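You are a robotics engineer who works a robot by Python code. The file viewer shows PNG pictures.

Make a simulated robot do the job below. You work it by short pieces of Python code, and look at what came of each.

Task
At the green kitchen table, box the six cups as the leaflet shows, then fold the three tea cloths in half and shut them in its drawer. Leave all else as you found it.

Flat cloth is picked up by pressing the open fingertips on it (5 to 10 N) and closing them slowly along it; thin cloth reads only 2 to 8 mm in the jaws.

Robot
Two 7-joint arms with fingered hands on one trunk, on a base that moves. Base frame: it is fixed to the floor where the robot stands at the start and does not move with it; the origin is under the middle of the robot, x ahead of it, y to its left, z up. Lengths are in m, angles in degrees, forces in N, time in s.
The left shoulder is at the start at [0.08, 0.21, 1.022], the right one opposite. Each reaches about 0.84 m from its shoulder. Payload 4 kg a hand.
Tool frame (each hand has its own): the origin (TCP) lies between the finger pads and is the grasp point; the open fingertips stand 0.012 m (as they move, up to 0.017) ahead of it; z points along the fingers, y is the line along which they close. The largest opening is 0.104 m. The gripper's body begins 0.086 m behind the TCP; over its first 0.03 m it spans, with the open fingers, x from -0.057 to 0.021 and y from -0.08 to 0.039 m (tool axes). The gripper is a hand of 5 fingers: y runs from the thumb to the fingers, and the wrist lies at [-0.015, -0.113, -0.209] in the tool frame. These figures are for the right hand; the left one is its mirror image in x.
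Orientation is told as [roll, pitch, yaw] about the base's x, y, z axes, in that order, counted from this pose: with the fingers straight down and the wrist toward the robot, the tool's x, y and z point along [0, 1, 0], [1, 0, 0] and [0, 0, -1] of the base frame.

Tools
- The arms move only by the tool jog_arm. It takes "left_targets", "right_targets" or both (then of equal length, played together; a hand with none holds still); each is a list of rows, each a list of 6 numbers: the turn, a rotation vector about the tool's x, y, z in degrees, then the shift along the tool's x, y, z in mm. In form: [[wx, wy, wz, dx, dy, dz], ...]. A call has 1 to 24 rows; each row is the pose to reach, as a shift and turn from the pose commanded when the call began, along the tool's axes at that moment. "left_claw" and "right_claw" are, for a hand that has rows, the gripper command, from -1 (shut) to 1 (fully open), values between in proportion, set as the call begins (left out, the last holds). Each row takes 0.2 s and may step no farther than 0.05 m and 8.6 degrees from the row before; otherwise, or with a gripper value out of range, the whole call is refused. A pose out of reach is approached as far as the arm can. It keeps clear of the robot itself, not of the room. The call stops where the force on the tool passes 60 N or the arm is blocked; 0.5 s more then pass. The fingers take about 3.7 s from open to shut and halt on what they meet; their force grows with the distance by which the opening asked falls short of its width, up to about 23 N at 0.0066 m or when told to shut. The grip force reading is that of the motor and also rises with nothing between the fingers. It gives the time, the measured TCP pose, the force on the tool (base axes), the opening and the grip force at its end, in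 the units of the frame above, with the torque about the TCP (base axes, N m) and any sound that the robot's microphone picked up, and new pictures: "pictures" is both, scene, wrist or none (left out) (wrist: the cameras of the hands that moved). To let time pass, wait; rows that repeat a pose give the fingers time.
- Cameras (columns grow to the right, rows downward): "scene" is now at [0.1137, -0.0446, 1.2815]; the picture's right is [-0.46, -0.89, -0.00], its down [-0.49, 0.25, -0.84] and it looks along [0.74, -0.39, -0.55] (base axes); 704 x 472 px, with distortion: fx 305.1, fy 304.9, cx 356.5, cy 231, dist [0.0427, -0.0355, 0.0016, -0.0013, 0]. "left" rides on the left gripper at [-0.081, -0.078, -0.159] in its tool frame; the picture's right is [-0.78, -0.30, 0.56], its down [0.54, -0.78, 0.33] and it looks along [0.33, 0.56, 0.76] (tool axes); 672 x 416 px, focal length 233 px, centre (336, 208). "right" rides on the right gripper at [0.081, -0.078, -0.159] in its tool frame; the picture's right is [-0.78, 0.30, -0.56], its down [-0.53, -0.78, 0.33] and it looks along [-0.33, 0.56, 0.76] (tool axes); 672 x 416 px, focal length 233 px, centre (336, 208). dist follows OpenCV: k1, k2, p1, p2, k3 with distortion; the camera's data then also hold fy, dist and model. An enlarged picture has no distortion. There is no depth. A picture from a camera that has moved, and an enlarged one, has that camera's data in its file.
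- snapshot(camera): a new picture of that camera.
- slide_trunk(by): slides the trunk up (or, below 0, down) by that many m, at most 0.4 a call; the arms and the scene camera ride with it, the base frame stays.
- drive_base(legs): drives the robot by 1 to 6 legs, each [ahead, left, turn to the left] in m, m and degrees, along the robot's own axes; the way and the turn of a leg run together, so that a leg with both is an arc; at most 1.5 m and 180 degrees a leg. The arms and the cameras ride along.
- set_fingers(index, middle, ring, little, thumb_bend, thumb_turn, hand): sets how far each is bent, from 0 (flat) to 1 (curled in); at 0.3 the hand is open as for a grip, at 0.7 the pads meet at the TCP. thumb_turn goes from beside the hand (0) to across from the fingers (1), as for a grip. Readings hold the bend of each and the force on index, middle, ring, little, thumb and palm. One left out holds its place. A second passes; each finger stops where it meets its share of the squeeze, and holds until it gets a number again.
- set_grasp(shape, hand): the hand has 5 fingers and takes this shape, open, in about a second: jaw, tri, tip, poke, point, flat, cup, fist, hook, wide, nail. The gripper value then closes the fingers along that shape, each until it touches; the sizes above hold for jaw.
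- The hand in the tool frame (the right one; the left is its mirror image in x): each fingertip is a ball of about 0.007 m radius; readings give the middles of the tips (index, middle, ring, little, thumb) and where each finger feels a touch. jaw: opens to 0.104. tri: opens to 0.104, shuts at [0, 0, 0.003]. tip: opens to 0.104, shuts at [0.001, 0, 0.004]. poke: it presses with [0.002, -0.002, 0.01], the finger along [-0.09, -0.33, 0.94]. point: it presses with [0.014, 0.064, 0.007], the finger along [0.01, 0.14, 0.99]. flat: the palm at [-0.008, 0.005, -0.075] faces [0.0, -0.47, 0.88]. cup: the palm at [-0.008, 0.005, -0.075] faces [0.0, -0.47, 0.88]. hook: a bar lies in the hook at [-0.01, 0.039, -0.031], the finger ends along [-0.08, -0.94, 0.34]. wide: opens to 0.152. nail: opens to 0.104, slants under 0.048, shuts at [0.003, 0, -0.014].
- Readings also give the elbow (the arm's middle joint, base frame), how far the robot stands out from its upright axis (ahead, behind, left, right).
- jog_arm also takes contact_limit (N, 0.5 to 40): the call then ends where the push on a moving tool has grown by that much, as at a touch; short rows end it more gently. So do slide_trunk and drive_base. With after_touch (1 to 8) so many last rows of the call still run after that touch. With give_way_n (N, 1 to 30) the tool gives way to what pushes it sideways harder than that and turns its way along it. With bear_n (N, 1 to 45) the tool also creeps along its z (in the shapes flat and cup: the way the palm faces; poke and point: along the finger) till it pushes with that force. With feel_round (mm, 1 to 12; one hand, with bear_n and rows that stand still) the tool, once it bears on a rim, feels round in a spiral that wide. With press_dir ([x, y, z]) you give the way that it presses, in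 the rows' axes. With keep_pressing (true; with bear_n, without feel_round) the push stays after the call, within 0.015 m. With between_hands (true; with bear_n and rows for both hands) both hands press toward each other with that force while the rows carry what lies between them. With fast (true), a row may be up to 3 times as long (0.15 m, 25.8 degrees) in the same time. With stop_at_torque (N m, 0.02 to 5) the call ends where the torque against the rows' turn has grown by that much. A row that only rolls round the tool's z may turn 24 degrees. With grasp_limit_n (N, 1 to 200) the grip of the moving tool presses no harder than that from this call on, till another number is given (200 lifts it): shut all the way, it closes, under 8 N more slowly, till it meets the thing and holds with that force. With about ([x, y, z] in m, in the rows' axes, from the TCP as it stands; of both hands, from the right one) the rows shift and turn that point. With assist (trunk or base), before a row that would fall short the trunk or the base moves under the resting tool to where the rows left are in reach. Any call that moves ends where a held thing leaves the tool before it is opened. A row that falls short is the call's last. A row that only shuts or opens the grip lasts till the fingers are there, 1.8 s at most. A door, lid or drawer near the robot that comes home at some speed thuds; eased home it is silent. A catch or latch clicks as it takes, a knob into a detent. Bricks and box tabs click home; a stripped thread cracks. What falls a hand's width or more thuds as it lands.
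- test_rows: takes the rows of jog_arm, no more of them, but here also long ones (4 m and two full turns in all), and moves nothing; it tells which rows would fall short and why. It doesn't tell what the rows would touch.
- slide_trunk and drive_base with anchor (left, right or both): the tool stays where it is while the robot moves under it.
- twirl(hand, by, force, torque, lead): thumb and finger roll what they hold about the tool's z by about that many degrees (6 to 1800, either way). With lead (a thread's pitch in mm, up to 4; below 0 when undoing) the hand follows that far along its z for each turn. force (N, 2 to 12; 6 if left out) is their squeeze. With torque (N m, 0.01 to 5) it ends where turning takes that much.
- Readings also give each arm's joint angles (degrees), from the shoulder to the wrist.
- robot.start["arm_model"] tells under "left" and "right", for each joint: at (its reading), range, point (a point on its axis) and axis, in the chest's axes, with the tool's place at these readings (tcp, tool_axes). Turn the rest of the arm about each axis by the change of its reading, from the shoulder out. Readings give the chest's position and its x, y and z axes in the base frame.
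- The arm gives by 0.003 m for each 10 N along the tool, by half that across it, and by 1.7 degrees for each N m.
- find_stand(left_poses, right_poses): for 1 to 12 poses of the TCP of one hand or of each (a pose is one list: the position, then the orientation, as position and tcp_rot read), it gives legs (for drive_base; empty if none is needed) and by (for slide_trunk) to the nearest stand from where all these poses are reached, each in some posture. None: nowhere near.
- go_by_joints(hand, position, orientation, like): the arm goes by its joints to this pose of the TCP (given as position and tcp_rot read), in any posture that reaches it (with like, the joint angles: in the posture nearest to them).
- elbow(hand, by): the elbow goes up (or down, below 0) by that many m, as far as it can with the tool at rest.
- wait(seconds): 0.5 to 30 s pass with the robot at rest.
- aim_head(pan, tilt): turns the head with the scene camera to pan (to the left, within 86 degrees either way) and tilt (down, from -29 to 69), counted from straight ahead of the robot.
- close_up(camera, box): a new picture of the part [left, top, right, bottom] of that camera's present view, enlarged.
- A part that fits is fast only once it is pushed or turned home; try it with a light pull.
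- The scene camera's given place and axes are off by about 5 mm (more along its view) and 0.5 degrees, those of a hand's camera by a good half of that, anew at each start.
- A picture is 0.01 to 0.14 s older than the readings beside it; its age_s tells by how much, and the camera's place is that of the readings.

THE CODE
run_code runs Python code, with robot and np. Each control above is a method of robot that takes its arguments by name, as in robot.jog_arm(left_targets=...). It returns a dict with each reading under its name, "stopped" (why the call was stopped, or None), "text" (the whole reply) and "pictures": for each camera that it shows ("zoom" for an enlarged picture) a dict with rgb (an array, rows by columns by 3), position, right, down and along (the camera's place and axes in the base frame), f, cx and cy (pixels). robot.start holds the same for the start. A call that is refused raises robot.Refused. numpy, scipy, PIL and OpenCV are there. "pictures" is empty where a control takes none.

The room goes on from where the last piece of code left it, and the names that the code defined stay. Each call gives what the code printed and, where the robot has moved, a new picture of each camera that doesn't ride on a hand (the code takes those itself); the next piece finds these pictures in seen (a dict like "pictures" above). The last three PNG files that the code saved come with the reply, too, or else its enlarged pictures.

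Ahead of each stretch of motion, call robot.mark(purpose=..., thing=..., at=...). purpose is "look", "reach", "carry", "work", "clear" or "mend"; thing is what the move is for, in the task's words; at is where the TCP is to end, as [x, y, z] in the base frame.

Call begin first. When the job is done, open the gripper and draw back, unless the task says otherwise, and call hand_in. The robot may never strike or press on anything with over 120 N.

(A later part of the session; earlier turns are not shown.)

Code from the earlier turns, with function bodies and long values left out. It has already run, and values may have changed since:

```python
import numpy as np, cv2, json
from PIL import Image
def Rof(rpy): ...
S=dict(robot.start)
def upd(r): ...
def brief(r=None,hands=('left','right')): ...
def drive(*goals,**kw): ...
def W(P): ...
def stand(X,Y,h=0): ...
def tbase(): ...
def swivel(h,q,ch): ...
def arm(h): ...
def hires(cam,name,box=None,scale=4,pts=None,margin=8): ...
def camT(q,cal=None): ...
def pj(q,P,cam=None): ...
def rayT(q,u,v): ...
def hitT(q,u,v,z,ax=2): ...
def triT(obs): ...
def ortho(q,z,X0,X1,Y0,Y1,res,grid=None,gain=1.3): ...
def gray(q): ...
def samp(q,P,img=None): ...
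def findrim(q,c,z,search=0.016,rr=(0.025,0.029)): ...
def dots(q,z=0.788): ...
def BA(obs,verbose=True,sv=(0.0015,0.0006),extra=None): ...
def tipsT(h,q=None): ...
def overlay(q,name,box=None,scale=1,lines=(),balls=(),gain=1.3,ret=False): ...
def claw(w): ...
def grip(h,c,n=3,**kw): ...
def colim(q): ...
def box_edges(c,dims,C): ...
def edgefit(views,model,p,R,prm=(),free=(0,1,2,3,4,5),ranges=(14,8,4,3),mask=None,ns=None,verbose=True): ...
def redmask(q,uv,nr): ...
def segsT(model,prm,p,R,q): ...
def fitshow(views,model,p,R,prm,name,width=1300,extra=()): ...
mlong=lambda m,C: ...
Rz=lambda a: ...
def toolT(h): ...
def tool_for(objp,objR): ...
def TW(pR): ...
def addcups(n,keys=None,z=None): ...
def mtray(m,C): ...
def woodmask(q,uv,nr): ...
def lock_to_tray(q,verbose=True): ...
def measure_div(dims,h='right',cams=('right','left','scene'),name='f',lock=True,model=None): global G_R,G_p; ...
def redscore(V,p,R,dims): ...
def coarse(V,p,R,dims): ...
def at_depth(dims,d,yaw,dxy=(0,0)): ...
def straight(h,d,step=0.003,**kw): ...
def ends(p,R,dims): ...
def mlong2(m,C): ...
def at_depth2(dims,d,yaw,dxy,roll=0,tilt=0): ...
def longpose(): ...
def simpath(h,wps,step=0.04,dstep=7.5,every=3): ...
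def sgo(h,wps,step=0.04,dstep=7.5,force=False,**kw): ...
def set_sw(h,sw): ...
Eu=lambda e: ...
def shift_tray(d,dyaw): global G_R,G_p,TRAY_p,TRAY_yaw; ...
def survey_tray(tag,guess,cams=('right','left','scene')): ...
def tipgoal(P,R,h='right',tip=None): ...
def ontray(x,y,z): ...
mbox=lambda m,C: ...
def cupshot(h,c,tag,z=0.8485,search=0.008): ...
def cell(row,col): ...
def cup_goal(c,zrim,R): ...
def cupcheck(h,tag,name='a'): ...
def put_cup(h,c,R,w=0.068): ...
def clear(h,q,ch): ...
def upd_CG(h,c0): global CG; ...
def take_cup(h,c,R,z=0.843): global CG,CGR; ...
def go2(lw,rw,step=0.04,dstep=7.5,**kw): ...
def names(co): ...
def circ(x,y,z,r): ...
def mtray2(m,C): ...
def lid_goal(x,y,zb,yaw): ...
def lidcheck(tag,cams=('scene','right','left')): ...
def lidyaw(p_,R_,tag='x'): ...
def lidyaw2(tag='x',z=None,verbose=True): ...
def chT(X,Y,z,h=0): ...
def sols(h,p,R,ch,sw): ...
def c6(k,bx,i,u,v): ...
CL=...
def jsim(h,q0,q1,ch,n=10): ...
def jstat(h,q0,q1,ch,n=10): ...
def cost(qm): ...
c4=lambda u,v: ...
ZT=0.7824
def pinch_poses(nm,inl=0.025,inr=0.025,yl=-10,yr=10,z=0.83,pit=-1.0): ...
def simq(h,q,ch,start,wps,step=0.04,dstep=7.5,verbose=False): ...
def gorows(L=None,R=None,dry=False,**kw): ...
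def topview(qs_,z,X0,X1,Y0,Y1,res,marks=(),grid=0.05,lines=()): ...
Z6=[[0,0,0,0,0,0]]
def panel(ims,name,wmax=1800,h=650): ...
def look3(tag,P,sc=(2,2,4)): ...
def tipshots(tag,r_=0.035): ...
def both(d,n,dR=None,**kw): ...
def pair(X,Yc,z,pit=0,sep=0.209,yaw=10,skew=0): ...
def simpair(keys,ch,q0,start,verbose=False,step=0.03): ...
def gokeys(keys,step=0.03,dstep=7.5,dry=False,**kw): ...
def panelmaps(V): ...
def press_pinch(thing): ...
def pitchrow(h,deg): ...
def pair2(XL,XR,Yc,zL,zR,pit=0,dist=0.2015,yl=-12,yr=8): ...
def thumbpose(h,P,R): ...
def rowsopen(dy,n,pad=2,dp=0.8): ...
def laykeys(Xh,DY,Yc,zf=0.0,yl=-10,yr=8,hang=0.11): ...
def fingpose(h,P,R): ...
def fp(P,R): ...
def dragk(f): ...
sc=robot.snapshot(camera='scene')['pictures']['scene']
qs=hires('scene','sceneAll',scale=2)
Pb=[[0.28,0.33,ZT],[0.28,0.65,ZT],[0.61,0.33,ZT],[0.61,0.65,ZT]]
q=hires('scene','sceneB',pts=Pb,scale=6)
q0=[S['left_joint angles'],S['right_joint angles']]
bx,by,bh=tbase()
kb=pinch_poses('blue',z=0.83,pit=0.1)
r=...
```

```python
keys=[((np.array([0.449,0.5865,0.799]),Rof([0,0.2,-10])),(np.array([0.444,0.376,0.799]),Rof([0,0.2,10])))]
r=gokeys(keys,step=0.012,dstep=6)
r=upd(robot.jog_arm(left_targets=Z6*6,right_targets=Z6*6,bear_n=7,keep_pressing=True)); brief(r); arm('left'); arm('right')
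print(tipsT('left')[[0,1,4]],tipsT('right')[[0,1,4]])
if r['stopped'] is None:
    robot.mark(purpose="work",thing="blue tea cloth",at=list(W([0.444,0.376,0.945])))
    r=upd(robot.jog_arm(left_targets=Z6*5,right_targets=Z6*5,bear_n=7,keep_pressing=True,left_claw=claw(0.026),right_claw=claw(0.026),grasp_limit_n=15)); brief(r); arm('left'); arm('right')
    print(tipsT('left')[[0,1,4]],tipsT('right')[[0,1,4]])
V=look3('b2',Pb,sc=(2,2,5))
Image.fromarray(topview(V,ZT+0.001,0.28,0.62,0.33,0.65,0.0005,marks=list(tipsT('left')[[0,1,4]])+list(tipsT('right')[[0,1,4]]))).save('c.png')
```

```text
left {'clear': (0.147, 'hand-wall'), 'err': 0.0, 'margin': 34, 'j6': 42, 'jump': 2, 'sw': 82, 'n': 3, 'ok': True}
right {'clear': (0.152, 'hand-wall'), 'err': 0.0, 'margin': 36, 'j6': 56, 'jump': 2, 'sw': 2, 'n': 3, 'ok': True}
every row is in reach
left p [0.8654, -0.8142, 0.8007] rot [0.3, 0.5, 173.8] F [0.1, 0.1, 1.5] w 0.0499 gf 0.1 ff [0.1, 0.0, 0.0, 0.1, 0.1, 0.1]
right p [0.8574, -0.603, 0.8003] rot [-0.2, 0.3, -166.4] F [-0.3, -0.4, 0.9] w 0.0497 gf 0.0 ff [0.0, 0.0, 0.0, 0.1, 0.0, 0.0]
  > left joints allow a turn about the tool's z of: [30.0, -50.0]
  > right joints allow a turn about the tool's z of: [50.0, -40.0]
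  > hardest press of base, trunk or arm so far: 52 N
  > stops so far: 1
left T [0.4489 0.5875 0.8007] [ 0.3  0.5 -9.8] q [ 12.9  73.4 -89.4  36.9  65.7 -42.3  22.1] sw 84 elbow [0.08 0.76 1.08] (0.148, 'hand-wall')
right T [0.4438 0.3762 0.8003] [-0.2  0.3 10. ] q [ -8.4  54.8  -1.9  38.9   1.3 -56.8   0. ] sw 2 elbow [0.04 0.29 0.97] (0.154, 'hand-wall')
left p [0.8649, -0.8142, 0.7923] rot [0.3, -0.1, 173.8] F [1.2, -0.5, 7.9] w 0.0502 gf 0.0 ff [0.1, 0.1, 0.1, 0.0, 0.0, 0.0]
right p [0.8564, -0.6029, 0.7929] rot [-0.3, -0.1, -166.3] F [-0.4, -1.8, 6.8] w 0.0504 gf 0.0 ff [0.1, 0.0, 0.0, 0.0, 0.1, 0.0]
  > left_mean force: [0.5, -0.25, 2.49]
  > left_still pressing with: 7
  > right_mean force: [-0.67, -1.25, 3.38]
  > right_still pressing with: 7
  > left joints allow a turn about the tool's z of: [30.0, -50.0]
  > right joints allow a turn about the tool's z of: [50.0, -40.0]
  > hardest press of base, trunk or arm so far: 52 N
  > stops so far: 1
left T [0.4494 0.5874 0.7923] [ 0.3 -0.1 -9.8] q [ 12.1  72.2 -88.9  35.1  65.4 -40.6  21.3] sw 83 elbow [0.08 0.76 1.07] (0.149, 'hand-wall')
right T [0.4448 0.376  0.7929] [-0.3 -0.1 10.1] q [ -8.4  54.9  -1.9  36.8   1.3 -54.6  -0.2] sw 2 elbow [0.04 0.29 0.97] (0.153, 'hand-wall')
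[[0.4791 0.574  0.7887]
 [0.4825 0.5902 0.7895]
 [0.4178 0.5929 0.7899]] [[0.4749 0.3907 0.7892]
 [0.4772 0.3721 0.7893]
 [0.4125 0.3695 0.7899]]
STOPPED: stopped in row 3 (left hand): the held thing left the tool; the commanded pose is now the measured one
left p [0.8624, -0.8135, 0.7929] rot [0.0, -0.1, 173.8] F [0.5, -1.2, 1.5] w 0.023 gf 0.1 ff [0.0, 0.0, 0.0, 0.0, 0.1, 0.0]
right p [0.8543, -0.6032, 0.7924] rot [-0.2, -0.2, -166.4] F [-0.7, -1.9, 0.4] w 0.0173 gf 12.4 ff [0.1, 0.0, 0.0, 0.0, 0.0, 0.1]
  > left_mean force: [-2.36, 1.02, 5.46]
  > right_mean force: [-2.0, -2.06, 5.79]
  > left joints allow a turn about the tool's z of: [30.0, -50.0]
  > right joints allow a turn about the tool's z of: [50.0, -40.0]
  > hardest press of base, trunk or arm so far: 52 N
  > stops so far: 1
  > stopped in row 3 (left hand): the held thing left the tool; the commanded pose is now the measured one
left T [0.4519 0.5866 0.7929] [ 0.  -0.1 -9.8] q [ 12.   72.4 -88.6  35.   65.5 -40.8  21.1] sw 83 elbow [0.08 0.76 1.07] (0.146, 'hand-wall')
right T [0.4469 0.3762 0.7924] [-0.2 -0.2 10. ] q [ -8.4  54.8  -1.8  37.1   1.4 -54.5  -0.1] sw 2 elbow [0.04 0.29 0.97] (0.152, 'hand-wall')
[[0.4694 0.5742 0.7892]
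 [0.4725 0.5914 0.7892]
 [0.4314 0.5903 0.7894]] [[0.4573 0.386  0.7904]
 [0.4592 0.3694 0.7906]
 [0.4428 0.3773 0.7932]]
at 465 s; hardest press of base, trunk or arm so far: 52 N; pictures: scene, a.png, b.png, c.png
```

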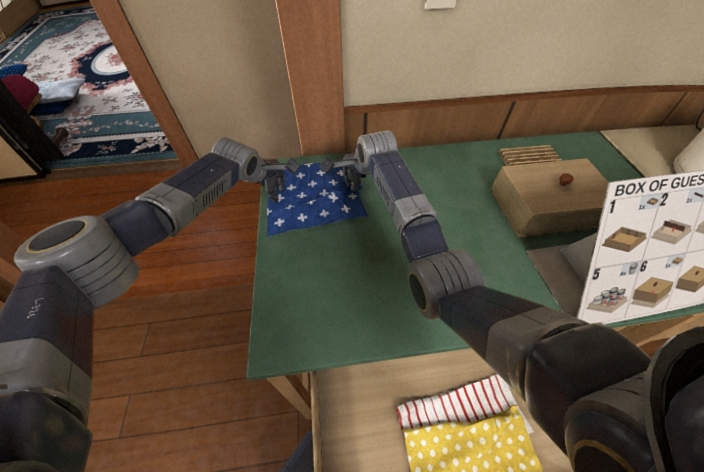

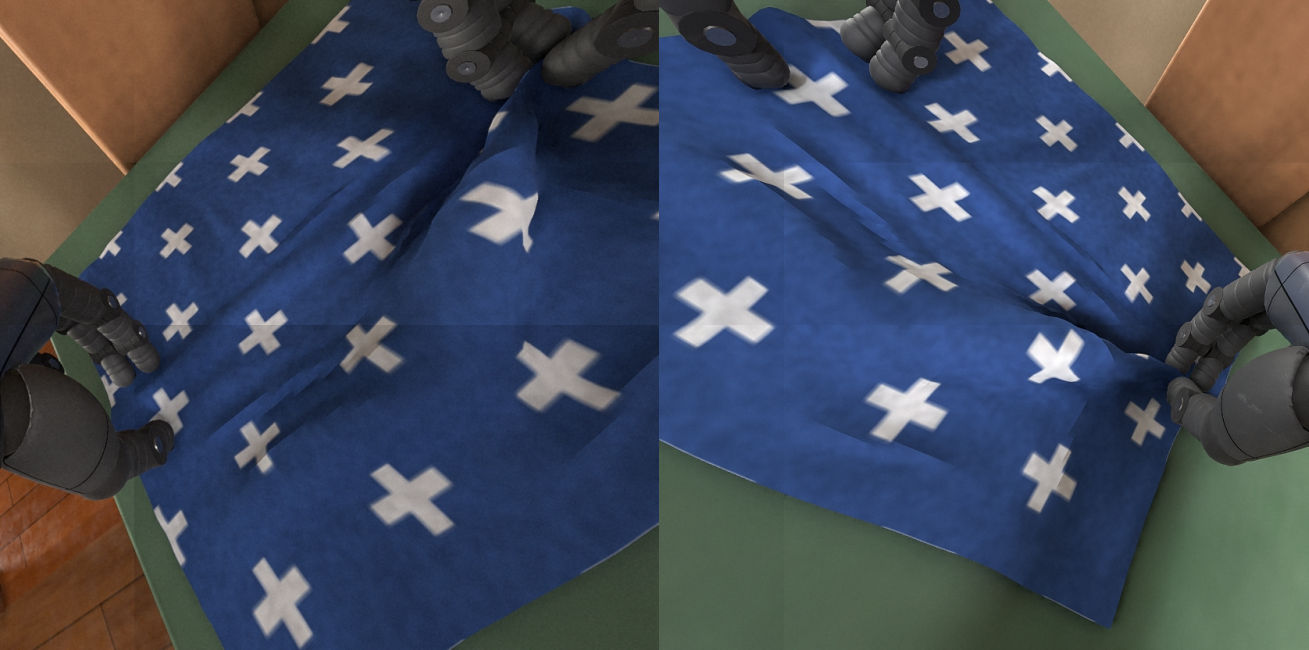

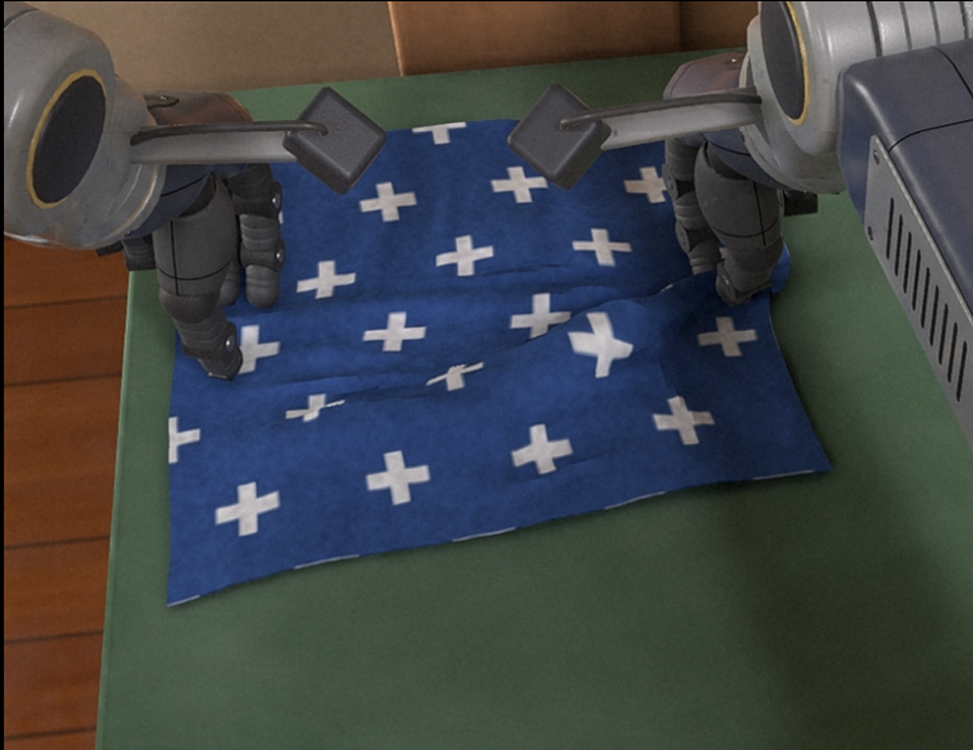

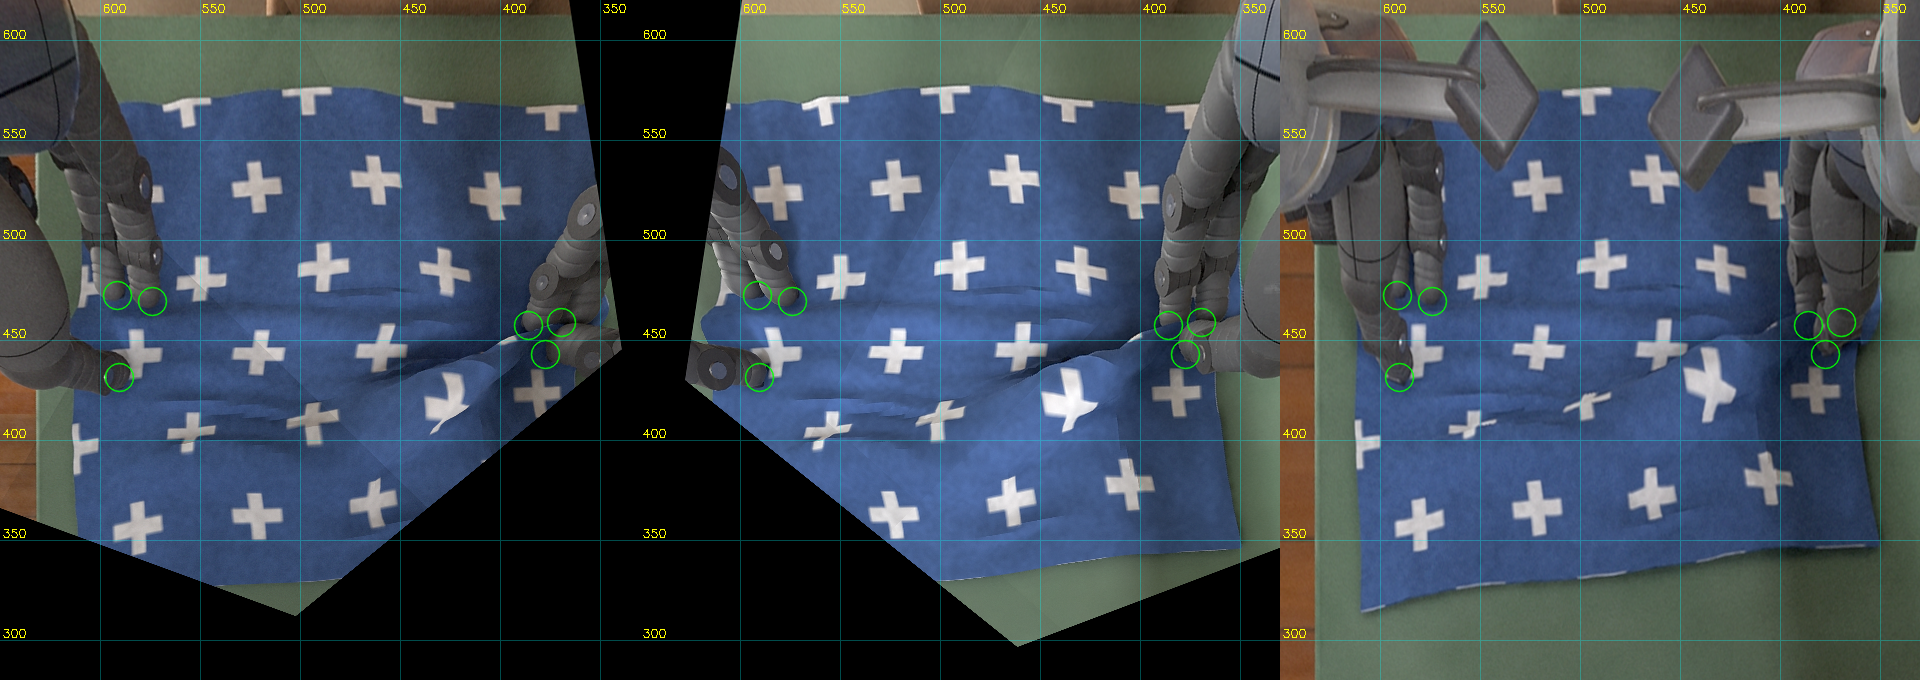

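```python
robot.mark(purpose="mend",thing="blue tea cloth",at=list(W([0.4435,0.587,0.793])))
pL,RL_=toolT('left'); Rn=Rof([0,-0.7,-10])
up=TW((pL+[0,0,0.007],RL_)); tg=TW((np.array([0.4435,0.587,0.80]),Rn))
r=gorows([up],None)
r=gorows([tg]*5,None,left_claw=claw(0.053))
r=upd(robot.jog_arm(left_targets=Z6*6,bear_n=8,keep_pressing=True)); brief(r); arm('left'); print(tipsT('left')[[0,1,4]],tipsT('right')[[0,1,4]])
V=look3('b3',Pb,sc=(2,2,5))
Image.fromarray(topview(V,ZT+0.001,0.28,0.62,0.33,0.65,0.0005,marks=list(tipsT('left')[[0,1,4]])+list(tipsT('right')[[0,1,4]]))).save('c.png')
print(S['left_torque'],S['left_contact_force'])
```

```text
every row is in reach
left p [0.8626, -0.8132, 0.7994] rot [0.1, 0.0, 173.8] F [0.3, 0.2, -0.2] w 0.0247 gf 0.1 ff [0.0, 0.0, 0.0, 0.0, 0.0, 0.0]
  > left joints allow a turn about the tool's z of: [30.0, -50.0]
  > hardest press of base, trunk or arm so far: 52 N
  > stops so far: 1
left T [0.4517 0.5863 0.7994] [ 0.1  0.  -9.8] q [ 12.4  72.9 -88.4  35.9  65.3 -41.6  21.4] sw 83 elbow [0.08 0.76 1.07] (0.146, 'hand-wall')
every row is in reach
left p [0.8711, -0.8134, 0.8001] rot [0.1, -0.7, 173.4] F [-0.9, 1.4, -0.9] w 0.0499 gf 0.0 ff [0.0, 0.0, 0.0, 0.1, 0.0, 0.1]
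  > left_mean force: [-0.89, 1.26, -0.32]
  > right_mean force: [-0.86, -1.47, 1.45]
  > left joints allow a turn about the tool's z of: [40.0, -60.0]
  > hardest press of base, trunk or arm so far: 52 N
  > stops so far: 1
left T [0.4432 0.587  0.8001] [  0.1  -0.7 -10.2] q [ 15.2  72.6 -89.5  41.   62.7 -41.5  24.6] sw 83 elbow [0.07 0.77 1.07] (0.155, 'hand-wall')
left p [0.8702, -0.8128, 0.7924] rot [0.1, -0.6, 173.3] F [0.1, 0.1, 7.5] w 0.0526 gf 0.1 ff [0.1, 0.0, 0.0, 0.1, 0.0, 0.1]
right p [0.8547, -0.6036, 0.7929] rot [-0.2, -0.2, -166.4] F [-0.9, -1.3, 1.4] w 0.0103 gf 0.4 ff [0.0, 0.0, 0.0, 0.0, 0.0, 0.1]
  > left_mean force: [0.05, 0.78, 5.02]
  > left_still pressing with: 8
  > right_mean force: [-0.99, -1.51, 1.46]
  > left joints allow a turn about the tool's z of: [40.0, -60.0]
  > hardest press of base, trunk or arm so far: 52 N
  > stops so far: 1
left T [0.4441 0.5864 0.7924] [  0.1  -0.6 -10.3] q [ 14.2  71.7 -89.1  39.   62.9 -40.7  23.5] sw 83 elbow [0.07 0.76 1.07] (0.155, 'hand-wall')
[[0.4758 0.5714 0.7898]
 [0.4781 0.5877 0.7887]
 [0.4102 0.5925 0.7888]] [[0.4567 0.3863 0.7891]
 [0.4594 0.3699 0.7888]
 [0.4361 0.3745 0.7911]]
[-0.22, -0.16, 0.0] [0.1, 0.1, 7.5]
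at 469 s; hardest press of base, trunk or arm so far: 52 N; pictures: scene, a.png, b.png, c.png
```

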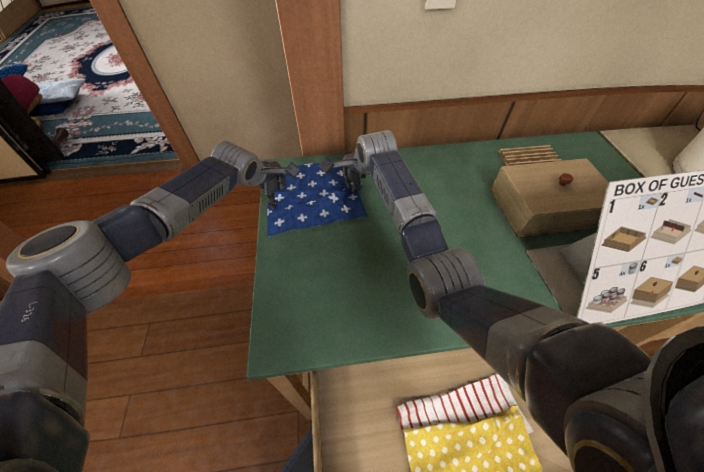

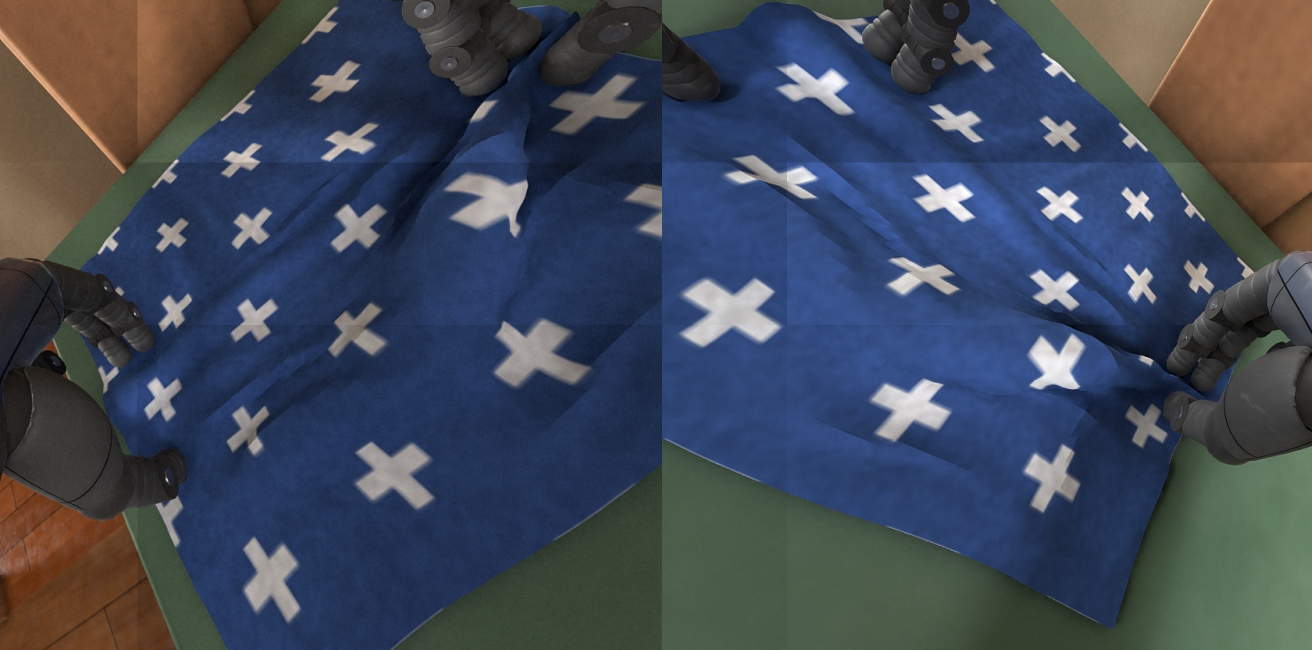

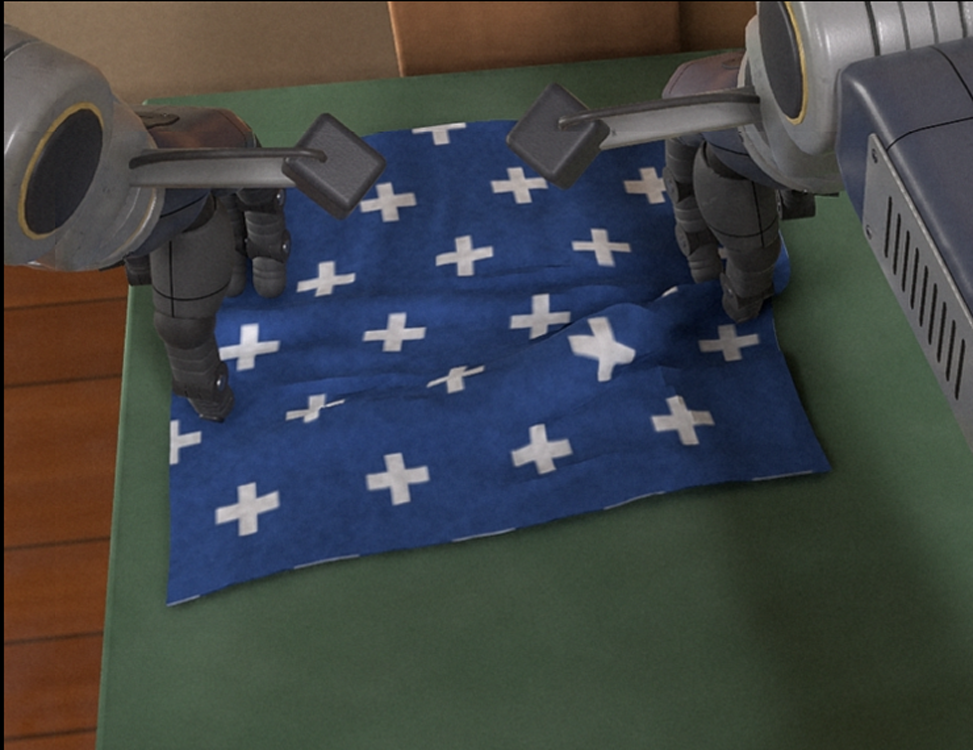

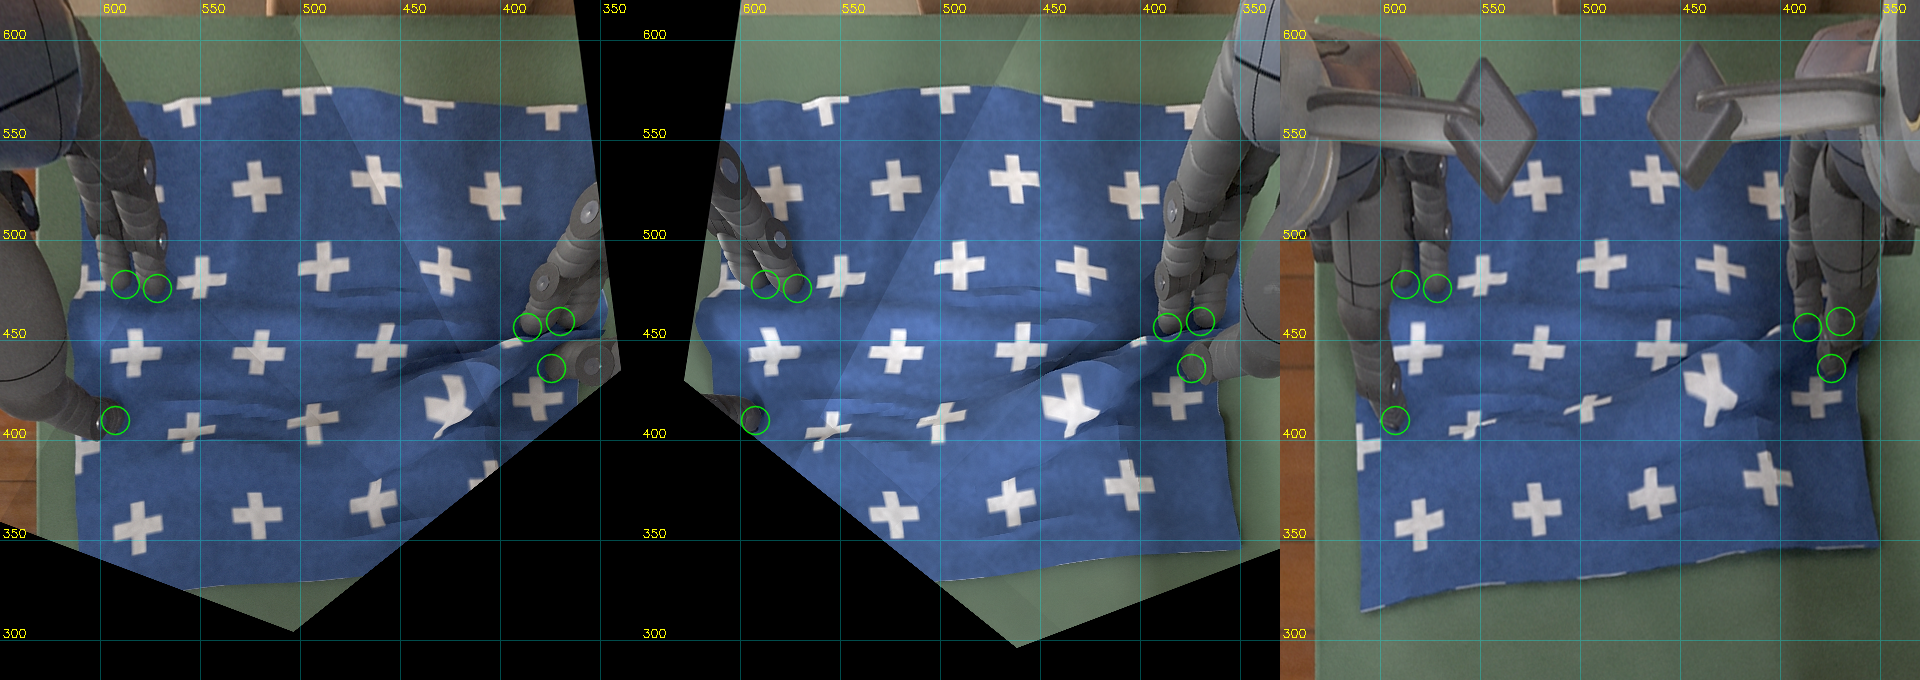

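```python
robot.mark(purpose="work",thing="blue tea cloth",at=list(W([0.444,0.376,0.945])))
r=upd(robot.jog_arm(left_targets=Z6*10,right_targets=Z6*10,bear_n=7,left_claw=-1,right_claw=-1,grasp_limit_n=15)); brief(r); arm('left'); arm('right')
print(tipsT('left')[[0,1,4]],tipsT('right')[[0,1,4]])
V=look3('b4',Pb,sc=(2,2,5))
Image.fromarray(topview(V,ZT+0.001,0.28,0.62,0.33,0.65,0.0005,marks=list(tipsT('left')[[0,1,4]])+list(tipsT('right')[[0,1,4]]))).save('c.png')
```

```text
left p [0.8696, -0.8124, 0.7925] rot [0.1, -1.2, 173.3] F [-2.2, -0.5, 7.0] w 0.0036 gf 14.9 ff [0.0, 0.1, 0.0, 0.1, 0.1, 0.0]
right p [0.8542, -0.6036, 0.7918] rot [-0.1, -0.5, -166.3] F [2.7, -1.9, 7.6] w 0.0072 gf 15.3 ff [0.1, 0.1, 0.0, 0.0, 0.0, 0.1]
  > left_mean force: [-0.72, 0.25, 6.76]
  > right_mean force: [2.33, -1.3, 7.03]
  > left joints allow a turn about the tool's z of: [40.0, -60.0]
  > right joints allow a turn about the tool's z of: [50.0, -40.0]
  > hardest press of base, trunk or arm so far: 52 N
  > stops so far: 1
left T [0.4446 0.5859 0.7925] [  0.1  -1.2 -10.3] q [ 14.1  71.5 -89.   38.8  62.6 -40.   23.5] sw 83 elbow [0.07 0.76 1.07] (0.155, 'hand-wall')
right T [0.447  0.3766 0.7918] [-0.1 -0.5 10.1] q [ -8.4  55.2  -1.8  36.1   1.5 -53.7  -0.3] sw 2 elbow [0.04 0.29 0.97] (0.151, 'hand-wall')
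[[0.4417 0.5809 0.7898]
 [0.4512 0.5947 0.7906]
 [0.4373 0.589  0.7922]] [[0.4537 0.3862 0.7887]
 [0.4563 0.3698 0.7892]
 [0.4396 0.3758 0.791 ]]
at 473 s; hardest press of base, trunk or arm so far: 52 N; pictures: scene, a.png, b.png, c.png
```

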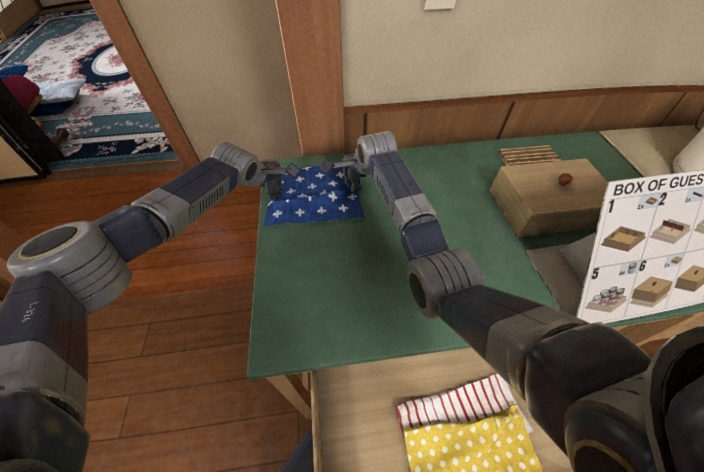

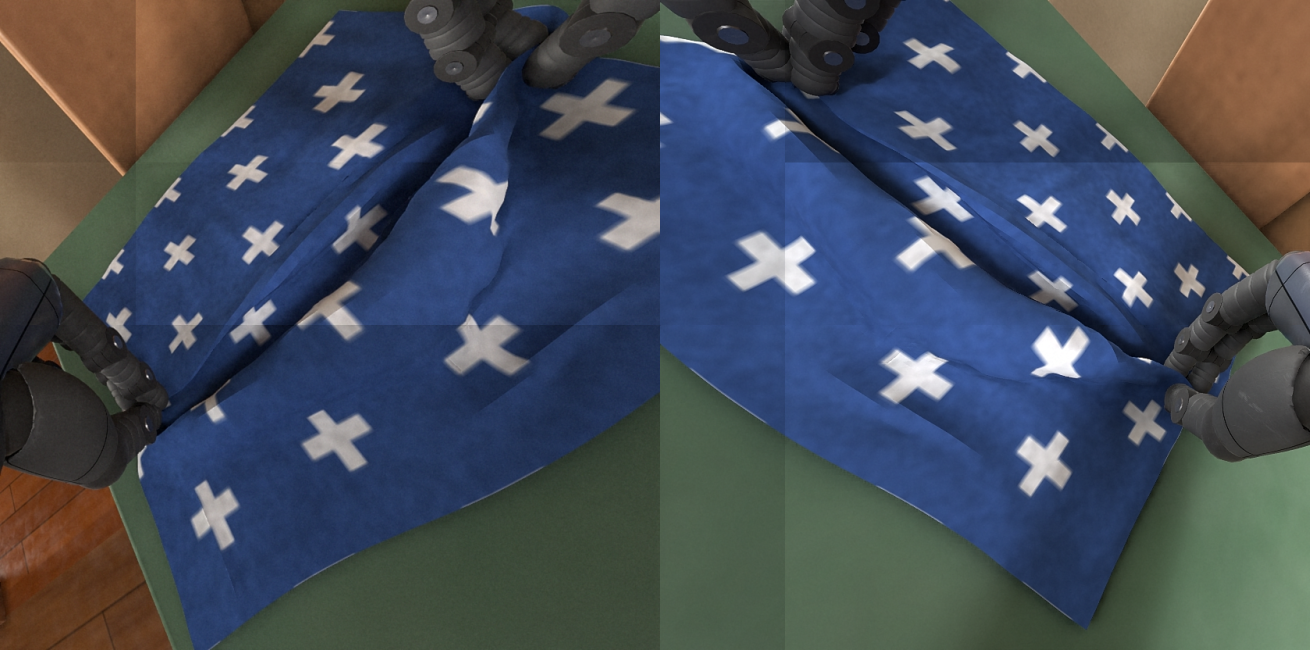

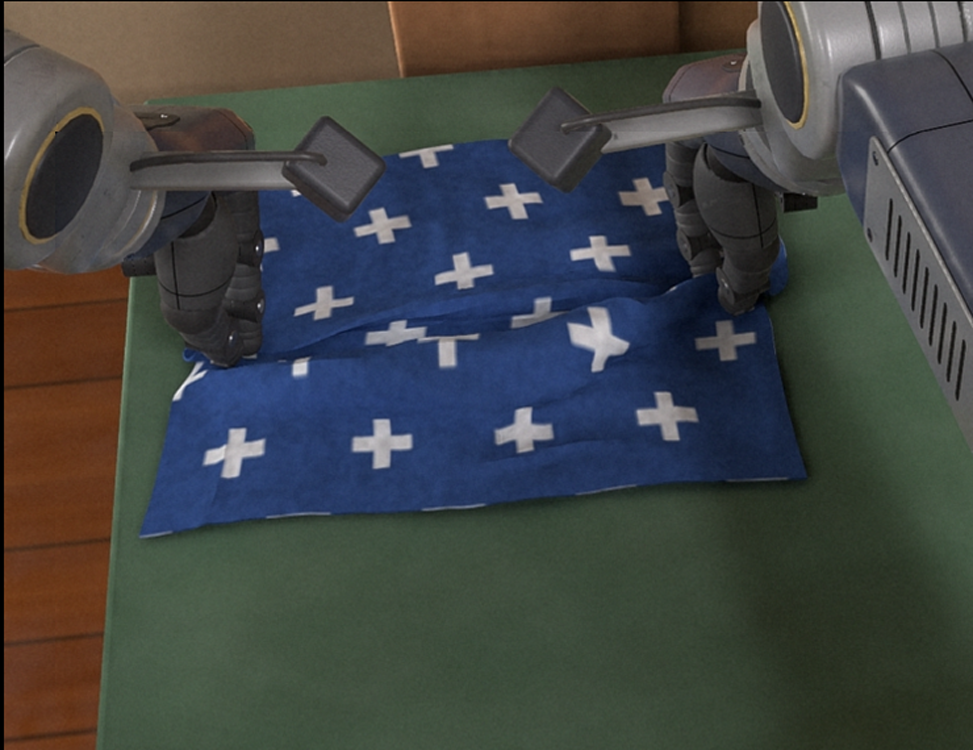

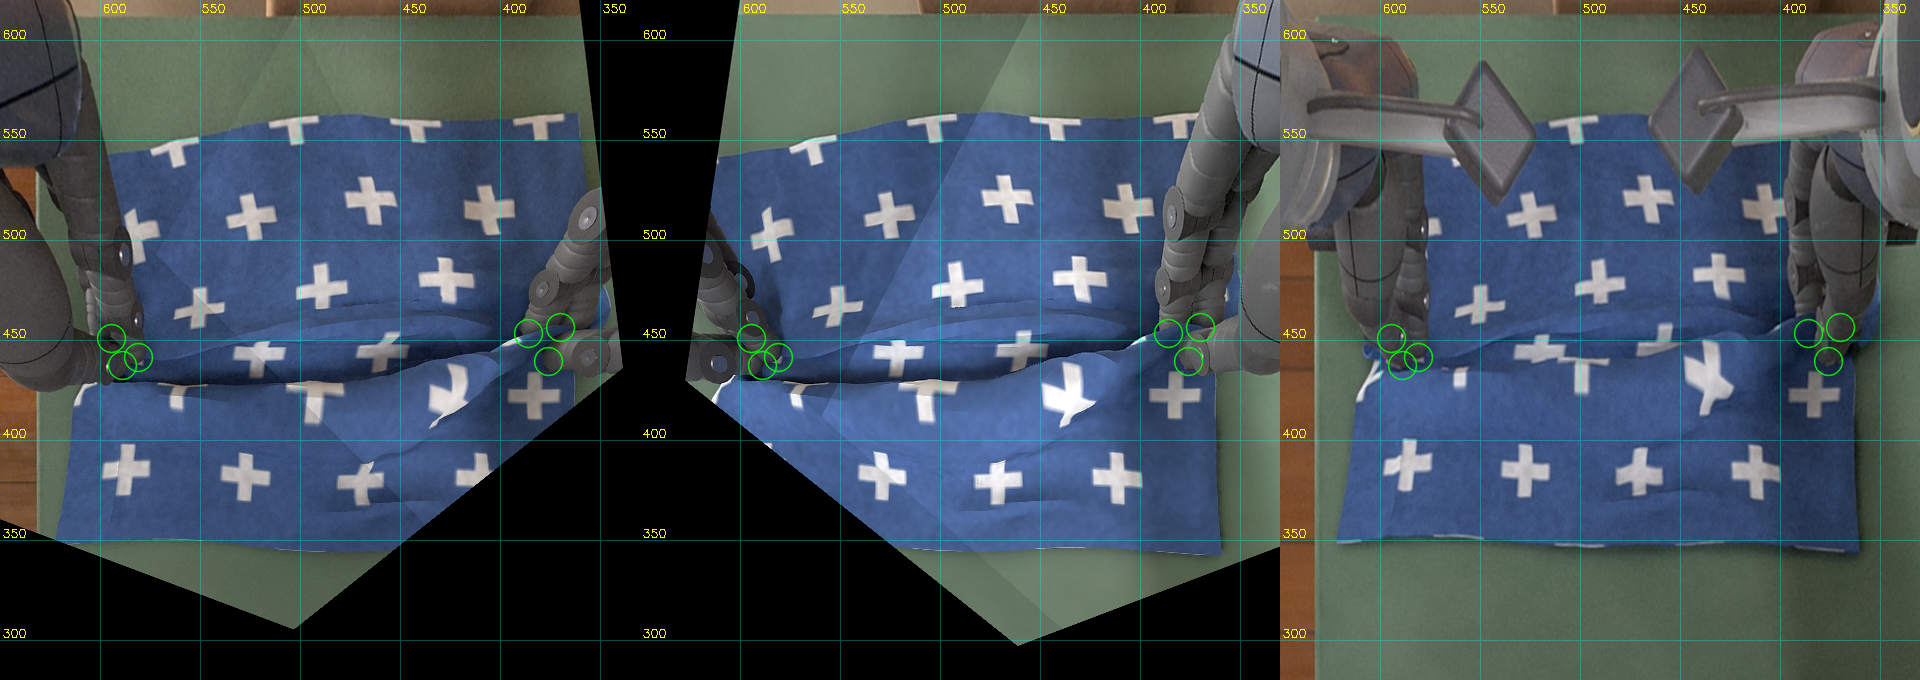

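```python
pL,RL_=toolT('left'); pR,RR_=toolT('right')
DYb=float(np.linalg.norm(pL-pR)); Ycb=float((pL[1]+pR[1])/2); print(DYb,Ycb)
keys=[((pL+[0,0,0.008],RL_),(pR+[0,0,0.008],RR_)),((pL+[0,0,0.022],RL_),(pR+[0,0,0.022],RR_)),pair2(0.445,0.446,Ycb,0.86,0.86,-1,DYb,-10,10)]
r=gokeys(keys,step=0.015,dstep=6)
V=look3('b5',[[0.33,0.33,ZT],[0.33,0.65,ZT],[0.56,0.33,ZT],[0.56,0.65,ZT],[0.45,0.33,0.89],[0.45,0.65,0.89]],sc=(2,2,5))
```

```text
0.20936831183347687 0.4812446074994612
left {'clear': (0.153, 'hand-wall'), 'err': 0.0, 'margin': 38, 'j6': 42, 'jump': 2, 'sw': 83, 'n': 5, 'ok': True}
right {'clear': (0.15, 'hand-wall'), 'err': 0.0, 'margin': 35, 'j6': 56, 'jump': 2, 'sw': 2, 'n': 5, 'ok': True}
every row is in reach
STOPPED: stopped in row 4 (left hand): the held thing left the tool; the commanded pose is now the measured one
left p [0.87, -0.8137, 0.8322] rot [0.1, -0.7, 173.9] F [-0.5, -0.3, -0.9] w 0.0 gf 1.3 ff [0.1, 0.1, 0.0, 0.1, 0.0, 0.1]
right p [0.8544, -0.6033, 0.8321] rot [-0.2, -0.2, -166.4] F [-1.0, -0.4, -0.7] w 0.0072 gf 15.4 ff [0.0, 0.0, 0.1, 0.0, 0.0, 0.0]
  > left joints allow a turn about the tool's z of: [40.0, -60.0]
  > right joints allow a turn about the tool's z of: [60.0, -40.0]
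  > hardest press of base, trunk or arm so far: 52 N
  > stops so far: 1
  > stopped in row 4 (left hand): the held thing left the tool; the commanded pose is now the measured one
left T [0.4443 0.5872 0.8322] [ 0.1 -0.7 -9.7] q [ 16.5  75.1 -87.4  44.3  62.  -45.9  25.7] sw 82 elbow [0.08 0.78 1.08] (0.155, 'hand-wall')
right T [0.4468 0.3763 0.8321] [-0.2 -0.2 10. ] q [ -8.3  56.4  -1.8  42.    1.4 -61.    0. ] sw 2 elbow [0.04 0.29 0.98] (0.151, 'hand-wall')
at 476 s; hardest press of base, trunk or arm so far: 52 N; pictures: scene, a.png, b.png
```

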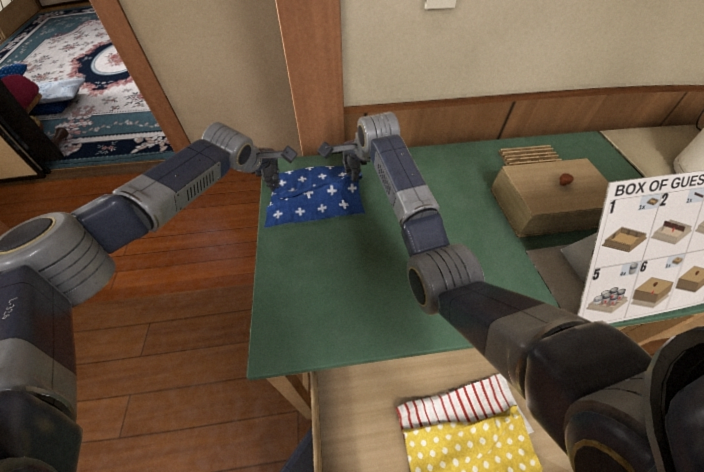

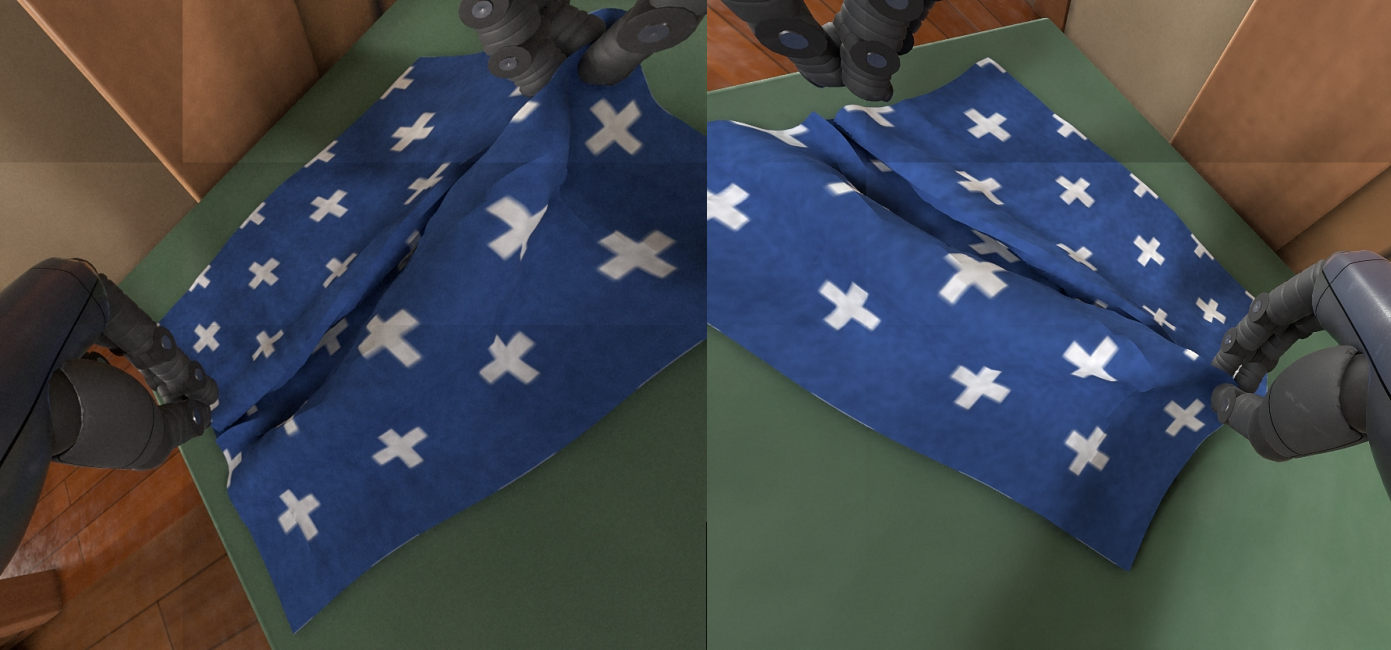

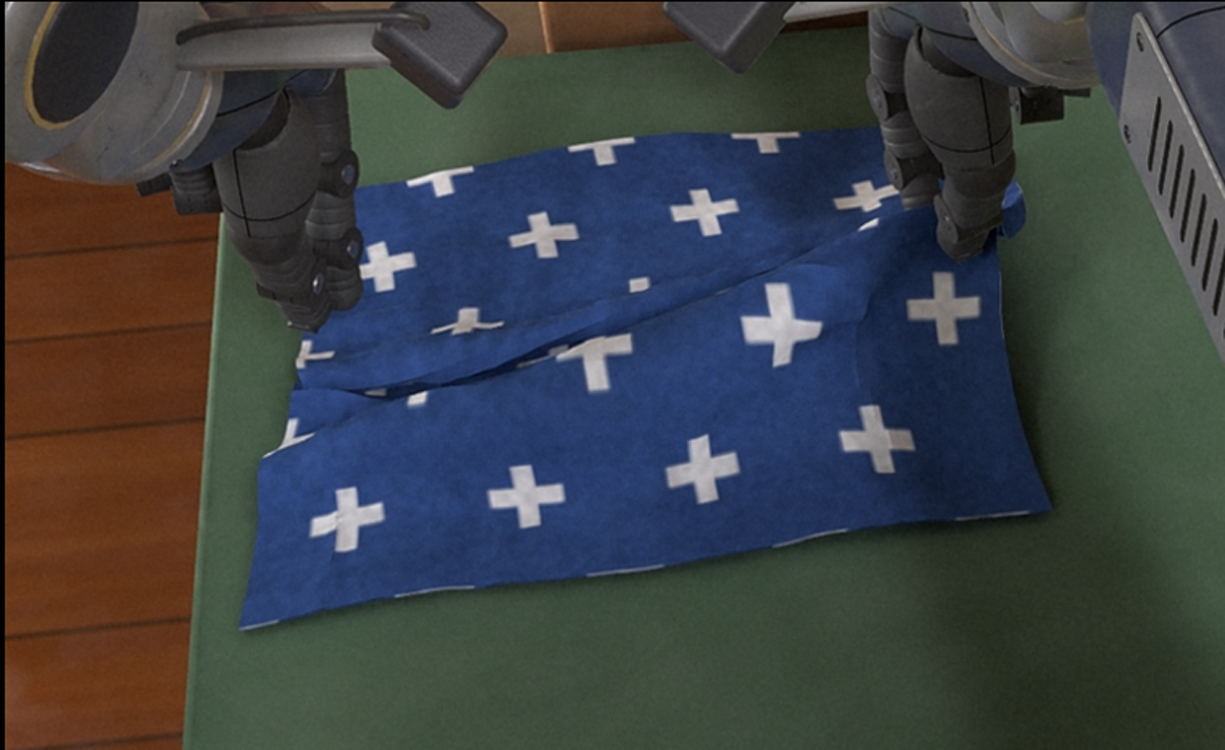

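```python
V=look3('b5',[[0.33,0.5,ZT],[0.33,0.64,ZT],[0.56,0.5,ZT],[0.56,0.64,ZT]],sc=(4,5,6))
Image.fromarray(np.vstack([topview(V,z,0.33,0.56,0.48,0.64,0.0004,grid=0.02) for z in(ZT+0.001,ZT+0.011)])).save('c.png')
```

```text
at 476 s; hardest press of base, trunk or arm so far: 52 N; pictures: a.png, b.png, c.png
```

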